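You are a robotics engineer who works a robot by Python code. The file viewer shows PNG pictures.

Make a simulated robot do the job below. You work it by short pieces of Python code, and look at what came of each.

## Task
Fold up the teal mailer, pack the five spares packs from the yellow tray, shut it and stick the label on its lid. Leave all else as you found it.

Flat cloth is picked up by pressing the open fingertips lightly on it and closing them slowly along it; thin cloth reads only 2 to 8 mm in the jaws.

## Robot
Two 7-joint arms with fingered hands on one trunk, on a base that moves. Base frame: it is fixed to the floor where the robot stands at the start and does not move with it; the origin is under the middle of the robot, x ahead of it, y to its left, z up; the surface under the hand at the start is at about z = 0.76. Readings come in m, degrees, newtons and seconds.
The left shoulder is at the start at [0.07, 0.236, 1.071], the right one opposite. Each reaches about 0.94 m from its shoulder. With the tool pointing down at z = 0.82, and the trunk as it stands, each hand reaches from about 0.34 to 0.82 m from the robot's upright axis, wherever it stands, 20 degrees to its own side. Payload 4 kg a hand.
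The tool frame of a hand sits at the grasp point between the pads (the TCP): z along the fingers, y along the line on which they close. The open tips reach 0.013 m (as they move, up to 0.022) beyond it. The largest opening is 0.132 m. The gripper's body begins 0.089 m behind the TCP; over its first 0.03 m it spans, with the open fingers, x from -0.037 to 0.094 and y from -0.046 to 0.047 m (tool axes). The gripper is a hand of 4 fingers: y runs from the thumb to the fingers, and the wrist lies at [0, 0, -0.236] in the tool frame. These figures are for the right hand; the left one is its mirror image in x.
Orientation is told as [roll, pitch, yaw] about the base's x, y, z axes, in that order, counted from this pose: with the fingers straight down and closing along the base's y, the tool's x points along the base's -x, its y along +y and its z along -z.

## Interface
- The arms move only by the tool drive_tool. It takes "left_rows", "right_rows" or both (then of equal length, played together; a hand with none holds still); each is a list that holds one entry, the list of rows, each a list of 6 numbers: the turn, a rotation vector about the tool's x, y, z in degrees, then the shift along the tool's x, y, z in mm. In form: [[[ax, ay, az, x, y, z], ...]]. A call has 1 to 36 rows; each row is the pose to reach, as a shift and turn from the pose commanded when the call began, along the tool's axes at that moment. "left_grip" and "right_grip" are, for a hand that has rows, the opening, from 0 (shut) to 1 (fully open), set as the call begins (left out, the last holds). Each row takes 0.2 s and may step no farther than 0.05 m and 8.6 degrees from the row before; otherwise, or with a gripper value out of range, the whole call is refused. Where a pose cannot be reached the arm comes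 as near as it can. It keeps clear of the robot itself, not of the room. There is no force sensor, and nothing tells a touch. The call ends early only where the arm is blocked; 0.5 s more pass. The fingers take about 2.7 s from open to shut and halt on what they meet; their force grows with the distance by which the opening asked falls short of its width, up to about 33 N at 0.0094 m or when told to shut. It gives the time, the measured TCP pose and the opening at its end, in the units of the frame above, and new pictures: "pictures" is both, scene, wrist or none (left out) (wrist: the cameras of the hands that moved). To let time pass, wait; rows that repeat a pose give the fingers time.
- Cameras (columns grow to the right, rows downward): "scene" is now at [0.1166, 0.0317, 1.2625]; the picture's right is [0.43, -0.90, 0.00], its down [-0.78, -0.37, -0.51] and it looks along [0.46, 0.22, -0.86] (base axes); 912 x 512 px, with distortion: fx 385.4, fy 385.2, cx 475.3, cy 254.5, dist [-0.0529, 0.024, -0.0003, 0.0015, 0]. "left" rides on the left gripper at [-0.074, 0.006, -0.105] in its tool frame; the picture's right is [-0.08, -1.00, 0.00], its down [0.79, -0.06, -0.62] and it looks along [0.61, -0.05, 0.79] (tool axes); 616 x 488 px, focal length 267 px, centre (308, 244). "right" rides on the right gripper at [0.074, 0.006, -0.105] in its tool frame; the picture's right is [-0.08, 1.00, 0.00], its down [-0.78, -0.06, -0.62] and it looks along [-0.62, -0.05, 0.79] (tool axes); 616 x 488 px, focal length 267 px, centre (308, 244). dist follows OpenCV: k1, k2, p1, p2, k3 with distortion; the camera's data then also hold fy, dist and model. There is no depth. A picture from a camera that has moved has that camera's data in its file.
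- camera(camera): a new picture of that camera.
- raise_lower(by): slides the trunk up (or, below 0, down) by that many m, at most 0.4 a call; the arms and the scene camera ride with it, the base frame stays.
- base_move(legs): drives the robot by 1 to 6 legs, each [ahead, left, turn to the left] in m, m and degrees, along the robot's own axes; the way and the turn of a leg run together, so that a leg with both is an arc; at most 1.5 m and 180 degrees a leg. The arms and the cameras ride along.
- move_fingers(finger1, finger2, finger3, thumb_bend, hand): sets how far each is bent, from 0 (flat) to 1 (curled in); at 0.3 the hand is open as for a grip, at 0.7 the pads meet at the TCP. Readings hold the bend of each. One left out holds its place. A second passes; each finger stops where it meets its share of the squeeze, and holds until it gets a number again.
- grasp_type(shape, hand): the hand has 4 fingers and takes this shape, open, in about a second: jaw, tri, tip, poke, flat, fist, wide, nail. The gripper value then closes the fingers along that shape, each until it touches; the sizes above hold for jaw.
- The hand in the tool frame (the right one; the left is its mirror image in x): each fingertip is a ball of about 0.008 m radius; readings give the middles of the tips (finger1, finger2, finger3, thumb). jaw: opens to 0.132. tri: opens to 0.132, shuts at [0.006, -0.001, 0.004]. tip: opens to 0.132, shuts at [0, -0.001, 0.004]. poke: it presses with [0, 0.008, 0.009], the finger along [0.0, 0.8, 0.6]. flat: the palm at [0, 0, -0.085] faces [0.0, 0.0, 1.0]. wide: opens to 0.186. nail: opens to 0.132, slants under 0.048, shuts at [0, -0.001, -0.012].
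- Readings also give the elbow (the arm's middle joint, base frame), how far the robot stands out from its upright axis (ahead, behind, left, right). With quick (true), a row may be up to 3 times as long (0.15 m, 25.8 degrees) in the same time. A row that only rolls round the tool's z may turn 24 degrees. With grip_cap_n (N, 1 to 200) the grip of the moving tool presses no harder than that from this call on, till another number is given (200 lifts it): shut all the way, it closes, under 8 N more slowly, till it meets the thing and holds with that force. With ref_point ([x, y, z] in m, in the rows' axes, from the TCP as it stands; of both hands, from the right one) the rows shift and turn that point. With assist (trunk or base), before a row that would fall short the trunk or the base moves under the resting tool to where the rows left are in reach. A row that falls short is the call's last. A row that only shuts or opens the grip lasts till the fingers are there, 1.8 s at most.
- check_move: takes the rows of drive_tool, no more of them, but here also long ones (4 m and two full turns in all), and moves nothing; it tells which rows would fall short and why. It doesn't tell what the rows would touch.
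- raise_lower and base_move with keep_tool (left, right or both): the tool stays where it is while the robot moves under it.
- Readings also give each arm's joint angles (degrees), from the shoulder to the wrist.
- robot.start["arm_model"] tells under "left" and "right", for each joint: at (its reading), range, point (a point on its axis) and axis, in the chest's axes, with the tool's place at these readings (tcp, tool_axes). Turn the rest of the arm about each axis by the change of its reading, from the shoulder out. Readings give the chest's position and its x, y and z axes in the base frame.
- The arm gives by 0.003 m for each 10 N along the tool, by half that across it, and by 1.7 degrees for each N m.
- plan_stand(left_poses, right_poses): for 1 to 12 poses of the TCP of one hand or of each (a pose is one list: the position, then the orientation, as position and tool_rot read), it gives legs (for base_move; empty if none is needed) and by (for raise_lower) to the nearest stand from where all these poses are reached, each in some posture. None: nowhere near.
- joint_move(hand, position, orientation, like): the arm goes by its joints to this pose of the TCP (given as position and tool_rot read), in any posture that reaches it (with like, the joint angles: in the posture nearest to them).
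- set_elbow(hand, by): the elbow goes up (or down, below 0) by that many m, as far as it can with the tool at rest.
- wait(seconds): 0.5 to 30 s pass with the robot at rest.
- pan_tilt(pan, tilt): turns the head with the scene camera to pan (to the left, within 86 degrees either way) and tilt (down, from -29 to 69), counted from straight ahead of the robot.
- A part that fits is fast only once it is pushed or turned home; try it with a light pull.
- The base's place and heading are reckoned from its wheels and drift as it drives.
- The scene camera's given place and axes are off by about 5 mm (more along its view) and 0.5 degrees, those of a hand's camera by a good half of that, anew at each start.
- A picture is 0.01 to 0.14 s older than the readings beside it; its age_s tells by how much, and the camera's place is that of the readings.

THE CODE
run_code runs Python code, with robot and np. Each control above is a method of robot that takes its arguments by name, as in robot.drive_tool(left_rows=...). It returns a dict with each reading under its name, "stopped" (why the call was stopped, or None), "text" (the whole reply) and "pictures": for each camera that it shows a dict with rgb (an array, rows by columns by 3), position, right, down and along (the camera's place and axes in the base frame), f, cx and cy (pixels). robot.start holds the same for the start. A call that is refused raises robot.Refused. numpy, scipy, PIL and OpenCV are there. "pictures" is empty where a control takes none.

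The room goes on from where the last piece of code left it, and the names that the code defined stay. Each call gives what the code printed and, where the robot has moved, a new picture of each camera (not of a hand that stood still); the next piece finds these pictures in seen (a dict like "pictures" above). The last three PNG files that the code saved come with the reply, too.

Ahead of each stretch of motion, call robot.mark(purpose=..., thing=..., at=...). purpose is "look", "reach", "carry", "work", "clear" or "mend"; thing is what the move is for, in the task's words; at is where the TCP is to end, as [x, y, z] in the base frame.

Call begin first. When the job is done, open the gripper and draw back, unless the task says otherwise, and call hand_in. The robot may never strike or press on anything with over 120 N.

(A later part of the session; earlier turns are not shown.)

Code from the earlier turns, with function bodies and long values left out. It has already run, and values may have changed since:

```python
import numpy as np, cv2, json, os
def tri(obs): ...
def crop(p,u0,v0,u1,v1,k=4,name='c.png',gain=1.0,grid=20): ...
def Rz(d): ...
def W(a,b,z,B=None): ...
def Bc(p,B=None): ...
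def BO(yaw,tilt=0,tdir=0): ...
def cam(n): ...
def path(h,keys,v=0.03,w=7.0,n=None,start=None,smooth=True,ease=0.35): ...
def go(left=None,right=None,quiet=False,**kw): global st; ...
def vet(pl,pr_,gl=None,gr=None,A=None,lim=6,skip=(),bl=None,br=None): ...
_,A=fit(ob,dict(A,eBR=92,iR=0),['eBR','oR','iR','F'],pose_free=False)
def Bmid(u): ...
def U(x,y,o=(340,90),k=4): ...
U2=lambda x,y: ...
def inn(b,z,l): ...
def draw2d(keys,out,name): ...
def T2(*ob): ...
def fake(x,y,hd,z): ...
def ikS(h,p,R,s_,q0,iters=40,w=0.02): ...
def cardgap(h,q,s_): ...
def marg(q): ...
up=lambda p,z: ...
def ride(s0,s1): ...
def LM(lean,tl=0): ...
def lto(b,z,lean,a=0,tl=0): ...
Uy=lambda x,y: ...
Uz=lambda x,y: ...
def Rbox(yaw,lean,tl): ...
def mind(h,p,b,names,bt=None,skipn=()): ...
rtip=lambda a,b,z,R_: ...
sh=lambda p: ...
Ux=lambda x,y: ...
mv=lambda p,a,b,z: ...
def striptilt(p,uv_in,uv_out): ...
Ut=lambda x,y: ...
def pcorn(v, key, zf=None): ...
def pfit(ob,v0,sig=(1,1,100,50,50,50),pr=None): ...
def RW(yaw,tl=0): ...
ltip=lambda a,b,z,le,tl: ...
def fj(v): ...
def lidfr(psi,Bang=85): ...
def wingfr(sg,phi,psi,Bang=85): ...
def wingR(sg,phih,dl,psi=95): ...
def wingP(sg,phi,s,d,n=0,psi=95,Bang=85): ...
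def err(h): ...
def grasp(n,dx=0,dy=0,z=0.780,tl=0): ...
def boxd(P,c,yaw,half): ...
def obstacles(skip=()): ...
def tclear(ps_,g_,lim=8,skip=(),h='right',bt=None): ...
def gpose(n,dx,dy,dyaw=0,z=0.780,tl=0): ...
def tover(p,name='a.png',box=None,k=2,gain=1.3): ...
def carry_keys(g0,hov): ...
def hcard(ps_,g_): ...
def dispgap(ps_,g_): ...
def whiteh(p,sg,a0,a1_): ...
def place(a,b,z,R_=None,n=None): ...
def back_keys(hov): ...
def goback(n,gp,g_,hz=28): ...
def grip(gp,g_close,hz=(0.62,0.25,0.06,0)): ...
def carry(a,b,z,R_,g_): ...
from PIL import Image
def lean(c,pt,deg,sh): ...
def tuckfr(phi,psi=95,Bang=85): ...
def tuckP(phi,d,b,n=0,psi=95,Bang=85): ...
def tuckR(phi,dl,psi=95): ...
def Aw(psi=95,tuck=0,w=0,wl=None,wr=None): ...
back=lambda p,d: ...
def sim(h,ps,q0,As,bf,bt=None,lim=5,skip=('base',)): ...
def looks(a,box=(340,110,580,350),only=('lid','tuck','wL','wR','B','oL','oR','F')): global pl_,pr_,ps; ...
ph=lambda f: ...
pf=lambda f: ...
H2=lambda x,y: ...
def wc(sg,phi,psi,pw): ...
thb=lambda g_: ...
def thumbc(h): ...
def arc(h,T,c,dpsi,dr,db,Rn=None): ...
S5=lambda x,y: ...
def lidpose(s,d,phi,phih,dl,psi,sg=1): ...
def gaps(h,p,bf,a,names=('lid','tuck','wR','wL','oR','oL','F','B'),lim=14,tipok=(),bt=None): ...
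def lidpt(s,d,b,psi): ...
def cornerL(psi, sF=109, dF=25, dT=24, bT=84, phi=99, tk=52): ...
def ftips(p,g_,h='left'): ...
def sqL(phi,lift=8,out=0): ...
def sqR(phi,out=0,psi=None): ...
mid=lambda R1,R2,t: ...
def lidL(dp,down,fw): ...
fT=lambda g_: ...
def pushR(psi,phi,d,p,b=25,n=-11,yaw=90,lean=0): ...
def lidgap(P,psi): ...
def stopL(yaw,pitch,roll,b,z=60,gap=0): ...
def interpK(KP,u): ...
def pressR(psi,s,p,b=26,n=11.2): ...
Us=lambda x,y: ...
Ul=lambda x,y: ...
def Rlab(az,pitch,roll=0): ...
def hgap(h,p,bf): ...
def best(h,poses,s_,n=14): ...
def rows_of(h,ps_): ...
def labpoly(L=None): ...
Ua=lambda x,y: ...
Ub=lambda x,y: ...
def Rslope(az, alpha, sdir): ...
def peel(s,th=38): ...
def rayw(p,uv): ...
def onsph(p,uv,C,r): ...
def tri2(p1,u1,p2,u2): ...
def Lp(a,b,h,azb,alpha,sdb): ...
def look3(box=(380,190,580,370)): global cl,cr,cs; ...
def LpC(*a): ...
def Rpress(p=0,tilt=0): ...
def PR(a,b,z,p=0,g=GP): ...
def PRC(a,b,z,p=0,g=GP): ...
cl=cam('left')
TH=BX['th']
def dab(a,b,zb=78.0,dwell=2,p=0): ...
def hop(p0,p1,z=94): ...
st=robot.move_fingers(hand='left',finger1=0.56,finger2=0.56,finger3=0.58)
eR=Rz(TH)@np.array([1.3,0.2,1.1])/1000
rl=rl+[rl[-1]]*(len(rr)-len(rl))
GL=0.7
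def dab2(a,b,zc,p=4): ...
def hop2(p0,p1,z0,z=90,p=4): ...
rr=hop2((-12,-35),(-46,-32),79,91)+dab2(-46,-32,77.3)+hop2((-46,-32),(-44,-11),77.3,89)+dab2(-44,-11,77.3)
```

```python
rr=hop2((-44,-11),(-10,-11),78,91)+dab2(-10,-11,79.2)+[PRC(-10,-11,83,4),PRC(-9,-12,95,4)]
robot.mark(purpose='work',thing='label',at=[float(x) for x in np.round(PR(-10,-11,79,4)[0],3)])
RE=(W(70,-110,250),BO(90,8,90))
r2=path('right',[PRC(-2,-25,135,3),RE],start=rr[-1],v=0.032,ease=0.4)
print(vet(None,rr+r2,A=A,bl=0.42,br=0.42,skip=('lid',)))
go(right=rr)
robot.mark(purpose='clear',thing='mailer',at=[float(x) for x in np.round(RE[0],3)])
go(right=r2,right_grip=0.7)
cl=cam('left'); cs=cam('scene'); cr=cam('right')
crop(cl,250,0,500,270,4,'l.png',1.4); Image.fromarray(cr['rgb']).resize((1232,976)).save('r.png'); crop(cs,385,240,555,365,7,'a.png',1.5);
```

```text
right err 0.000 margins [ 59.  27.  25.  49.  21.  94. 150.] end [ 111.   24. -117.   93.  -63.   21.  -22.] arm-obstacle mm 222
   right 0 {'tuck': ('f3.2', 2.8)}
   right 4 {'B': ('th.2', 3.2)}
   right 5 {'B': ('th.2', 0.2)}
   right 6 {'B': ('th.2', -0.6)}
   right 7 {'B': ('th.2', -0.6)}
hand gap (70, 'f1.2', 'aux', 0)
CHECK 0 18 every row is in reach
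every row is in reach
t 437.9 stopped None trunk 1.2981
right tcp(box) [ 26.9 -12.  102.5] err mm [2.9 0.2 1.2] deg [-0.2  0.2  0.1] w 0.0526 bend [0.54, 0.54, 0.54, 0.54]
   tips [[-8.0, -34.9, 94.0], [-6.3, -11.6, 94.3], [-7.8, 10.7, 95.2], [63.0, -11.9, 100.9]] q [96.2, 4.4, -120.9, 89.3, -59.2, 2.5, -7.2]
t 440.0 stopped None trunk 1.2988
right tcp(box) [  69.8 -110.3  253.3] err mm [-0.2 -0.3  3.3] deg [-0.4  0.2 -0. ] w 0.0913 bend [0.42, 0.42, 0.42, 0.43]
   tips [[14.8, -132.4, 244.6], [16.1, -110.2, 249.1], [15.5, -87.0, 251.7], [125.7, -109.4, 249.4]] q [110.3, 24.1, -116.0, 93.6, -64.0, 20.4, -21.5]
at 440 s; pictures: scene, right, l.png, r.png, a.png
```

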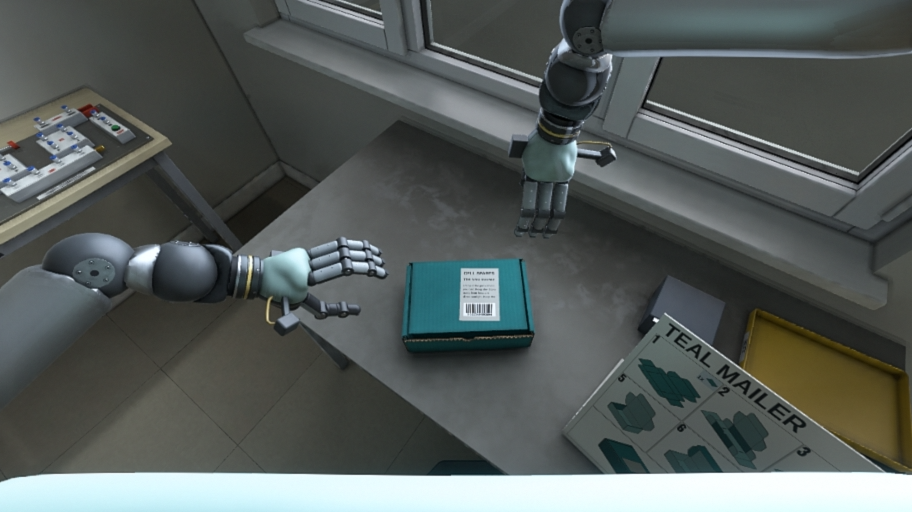

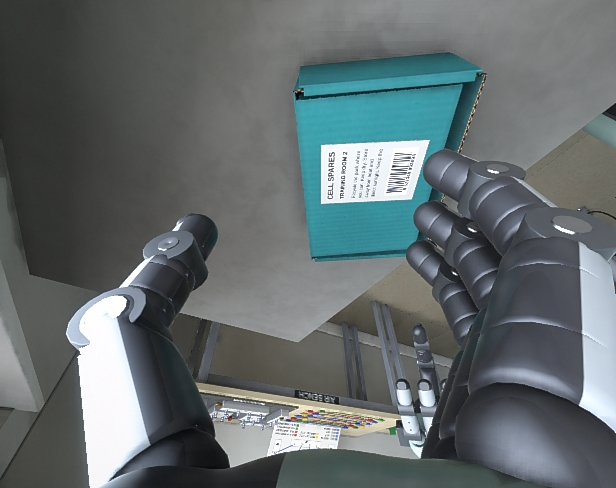

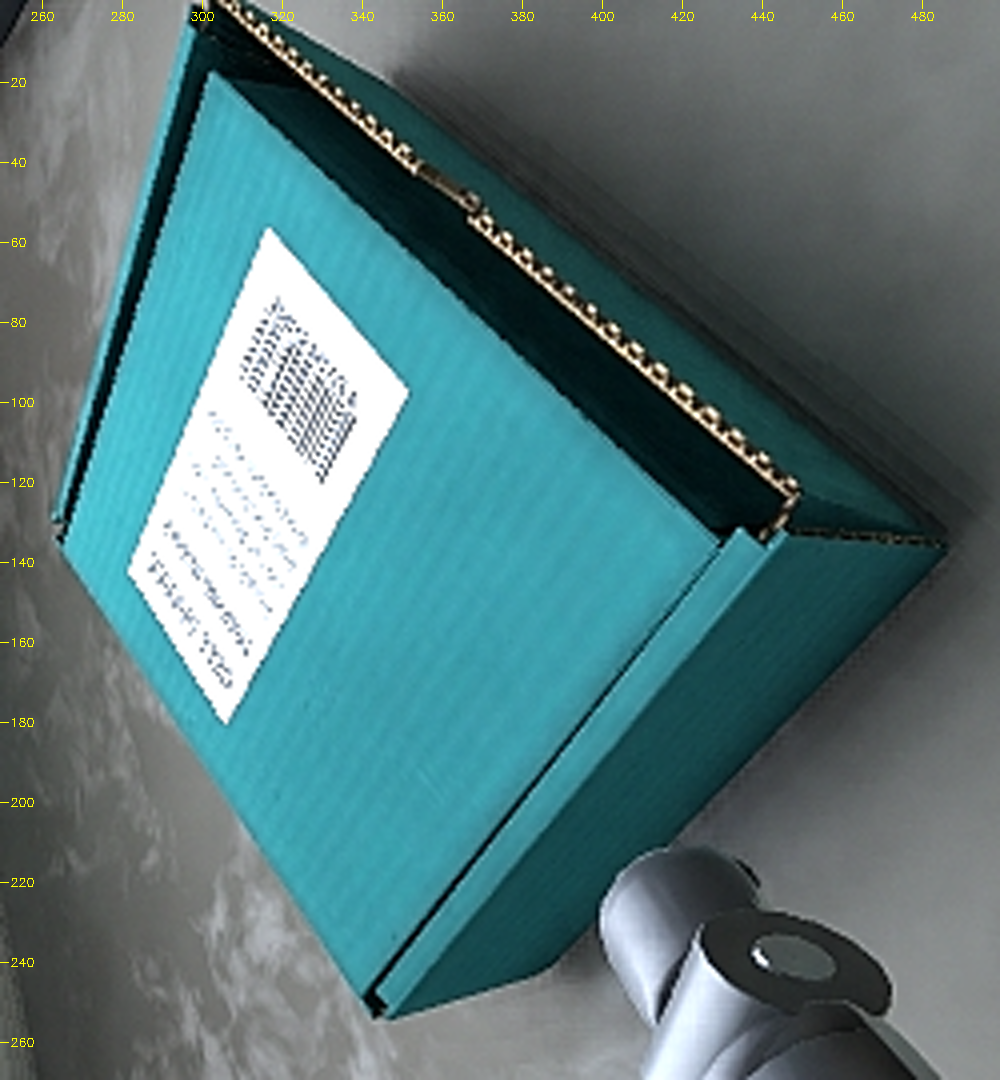

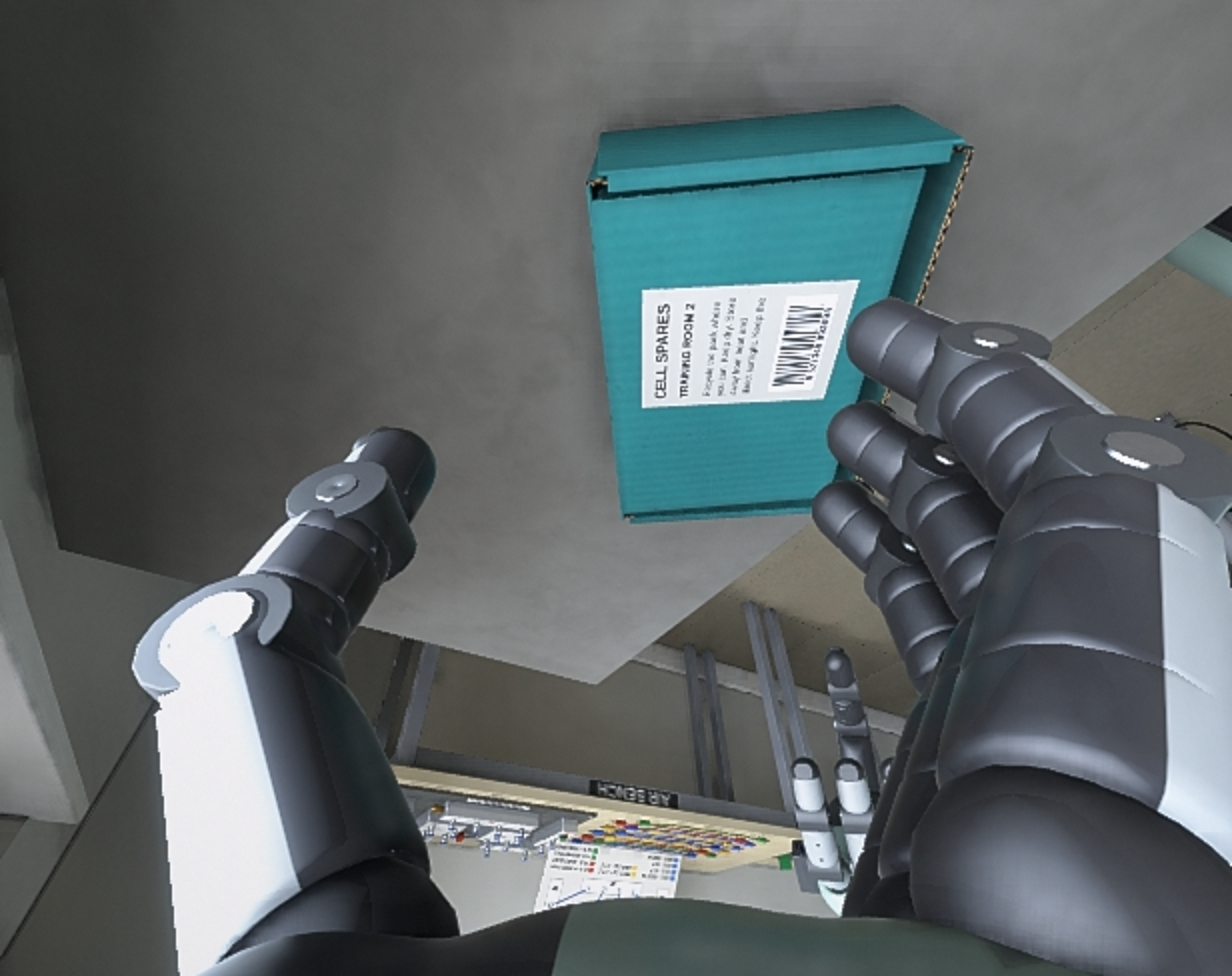

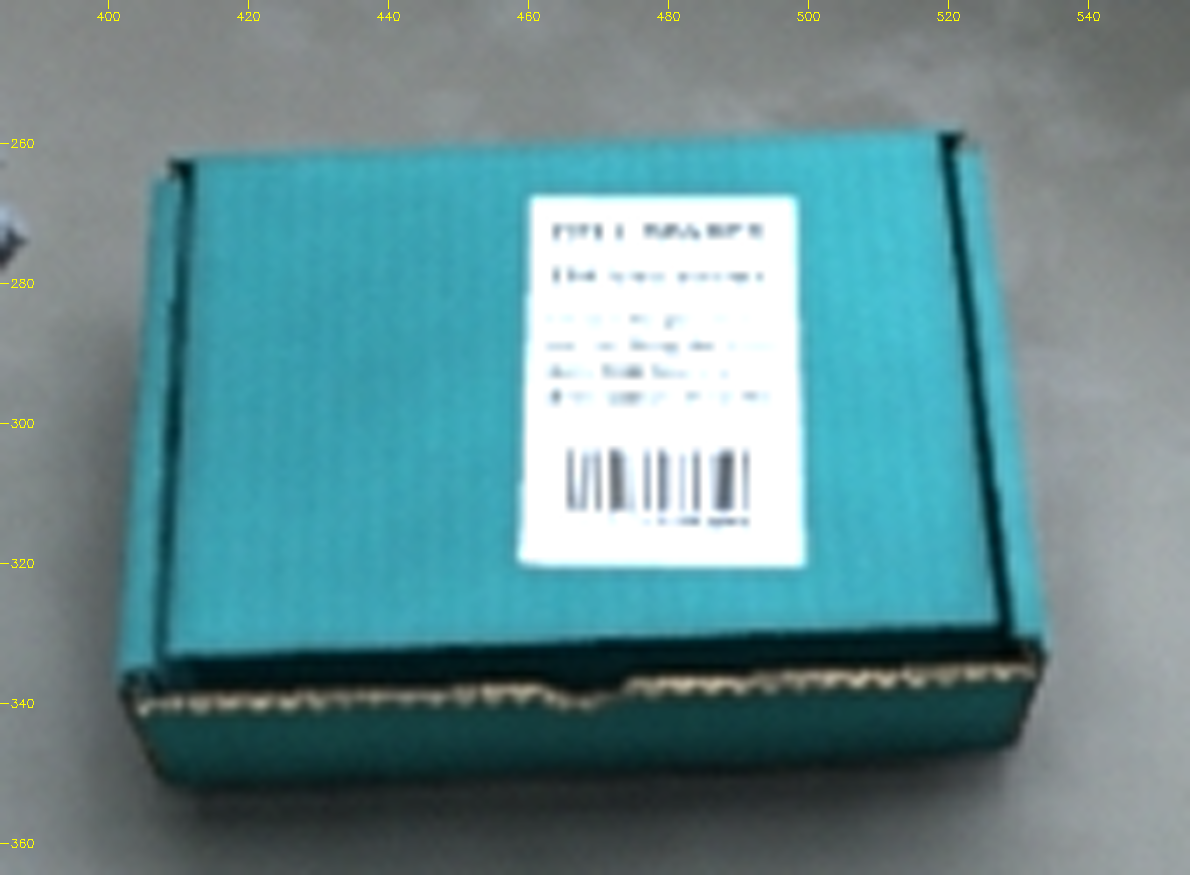

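```python
prev=cl
st=robot.wait(seconds=3)
cl=cam('left'); cs=cam('scene'); cr=cam('right')
print('change in left picture',np.abs(cl['rgb'][0:260,260:490].astype(float)-prev['rgb'][0:260,260:490]).mean())
for nm,obs in (('FR',[(cr,(320.8,144.8)),(cl,(281,142)),(cs,(498,267.3))]),('FL',[(cr,(320.5,203.8)),(cl,(305.7,180)),(cs,(460,267.5))]),('NR',[(cr,(429.3,139.7)),(cl,(316.2,56)),(cs,(499.5,320))]),('NL',[(cr,(411.8,198.8)),(cl,(351.5,97)),(cs,(458.3,319.7))])):
    X,e=tri(obs); print(nm,np.round(Bc(X),1))
Image.fromarray(cs['rgb']).resize((1824,1024)).save('a.png')
s0=robot.start['pictures']['scene']; Image.fromarray(s0['rgb']).resize((1824,1024)).save('l.png')
crop(cs,555,260,912,480,4,'r.png',1.6);
print(st['left_gripper_width'],st['right_gripper_width'])
```

```text
change in left picture 5.089771460423634
FR [ 61.9 -64.3  72.7]
FL [65.  12.4 72.3]
NR [-52.2 -58.9  68.3]
NL [-48.8  17.6  68.4]
0.0911 0.0913
at 443 s; pictures: scene, a.png, l.png, r.png
```

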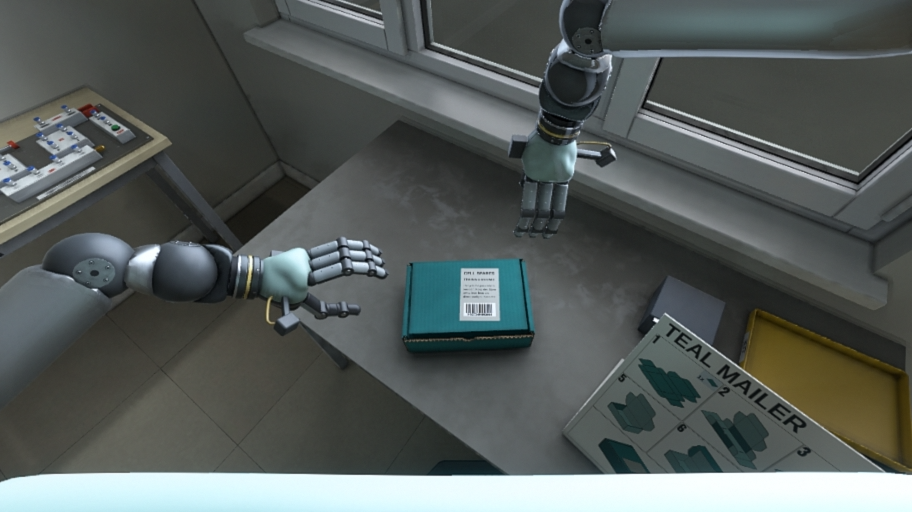

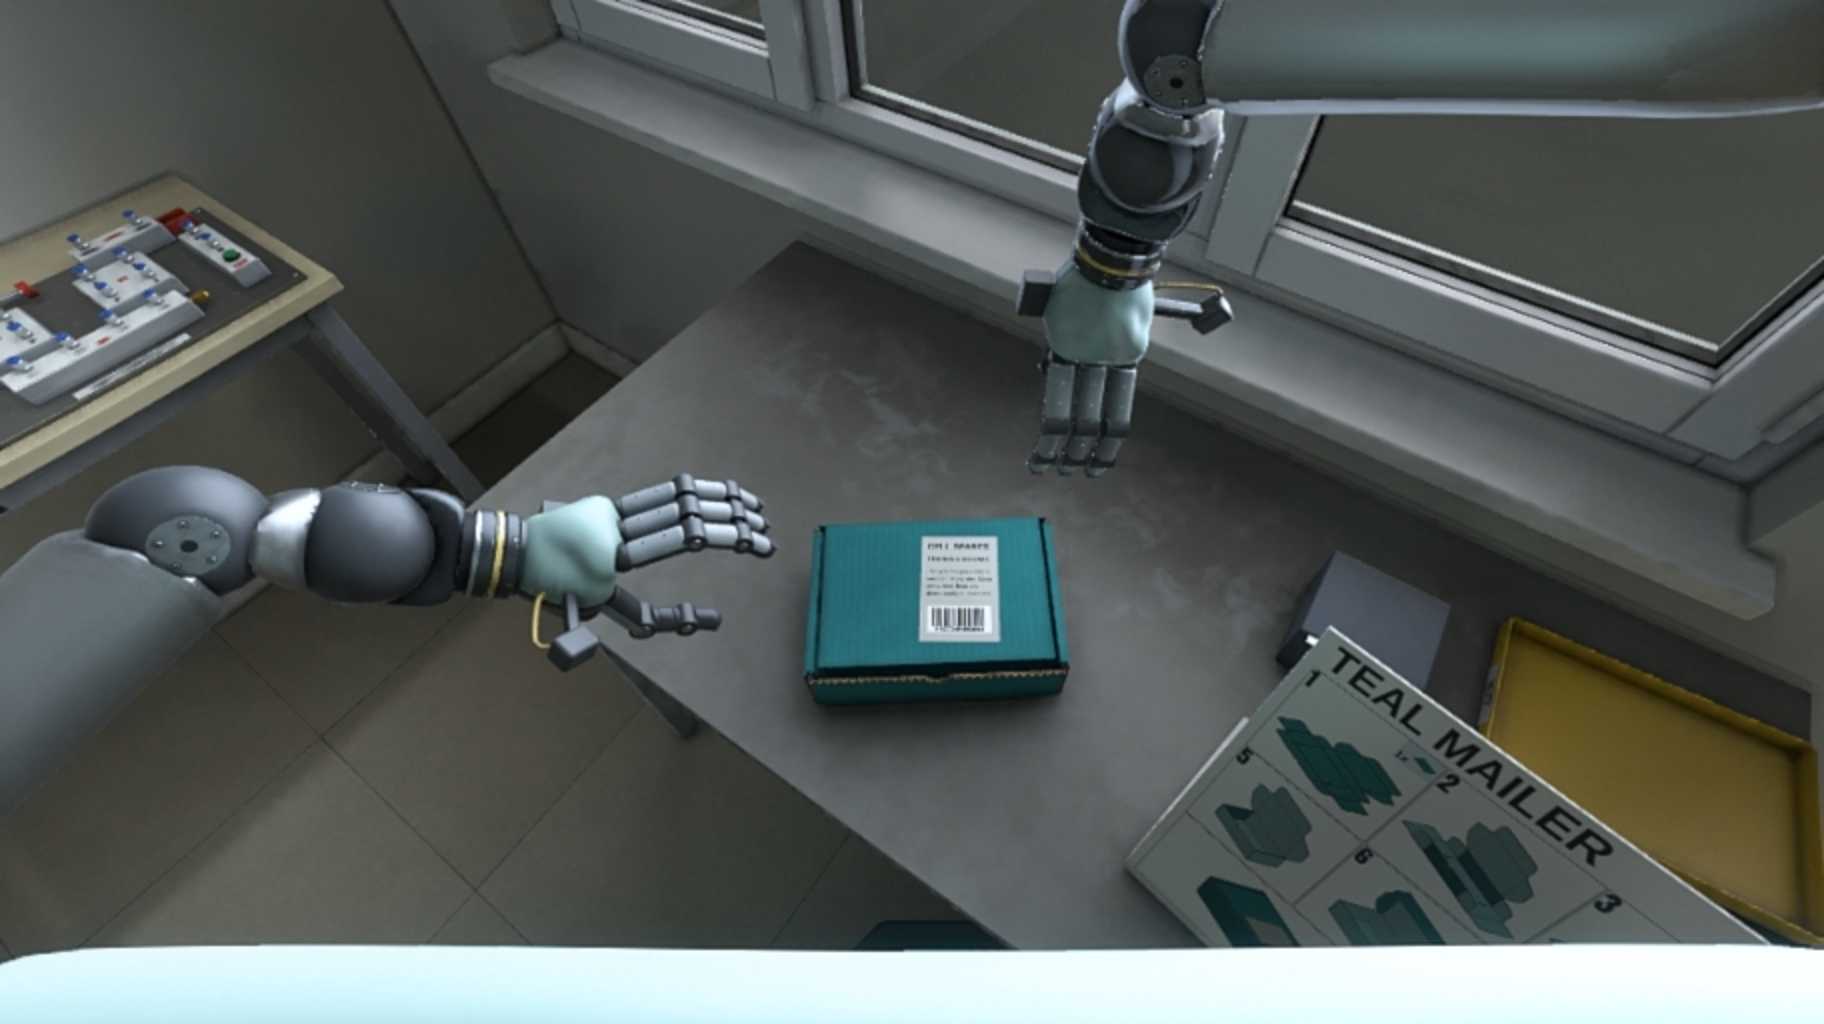

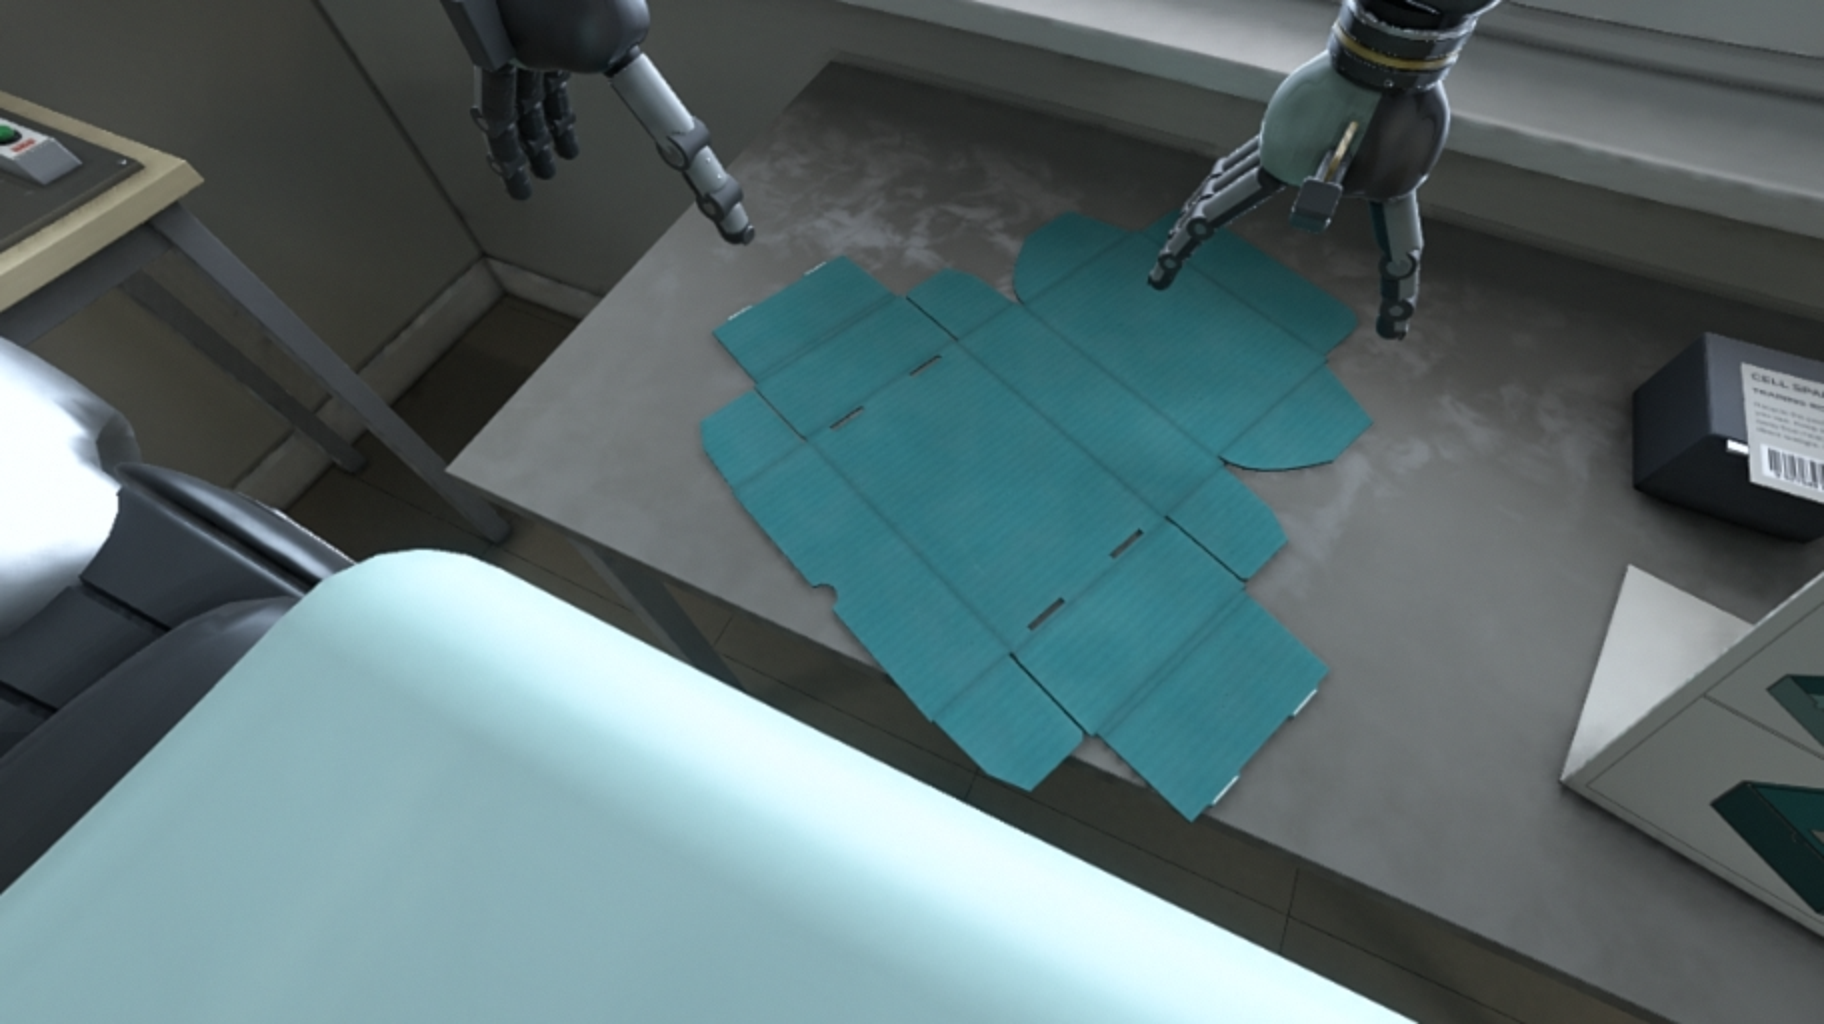

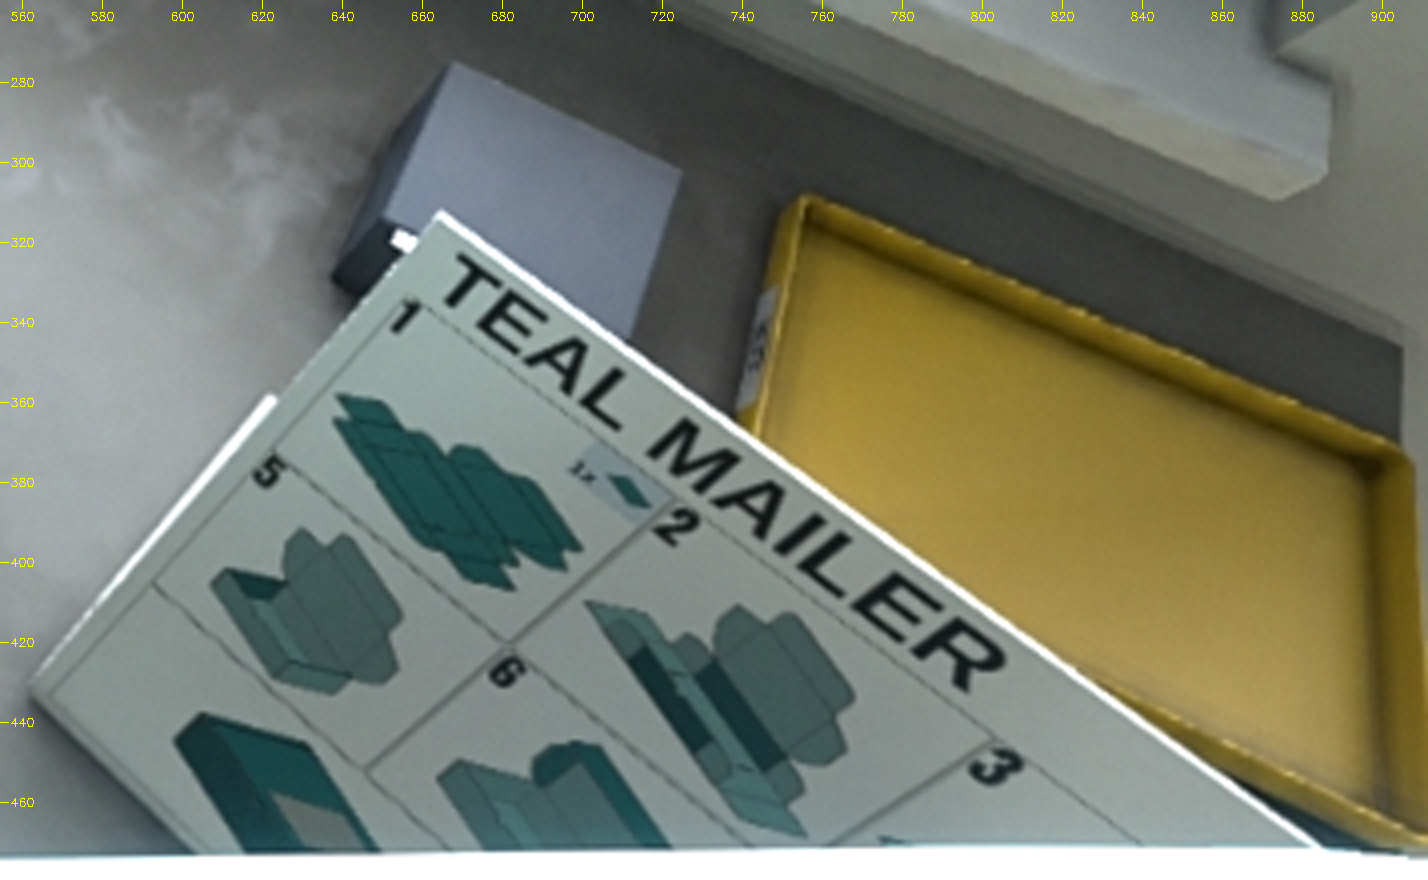

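Request:
hand_in()

```text
Handed in.
```

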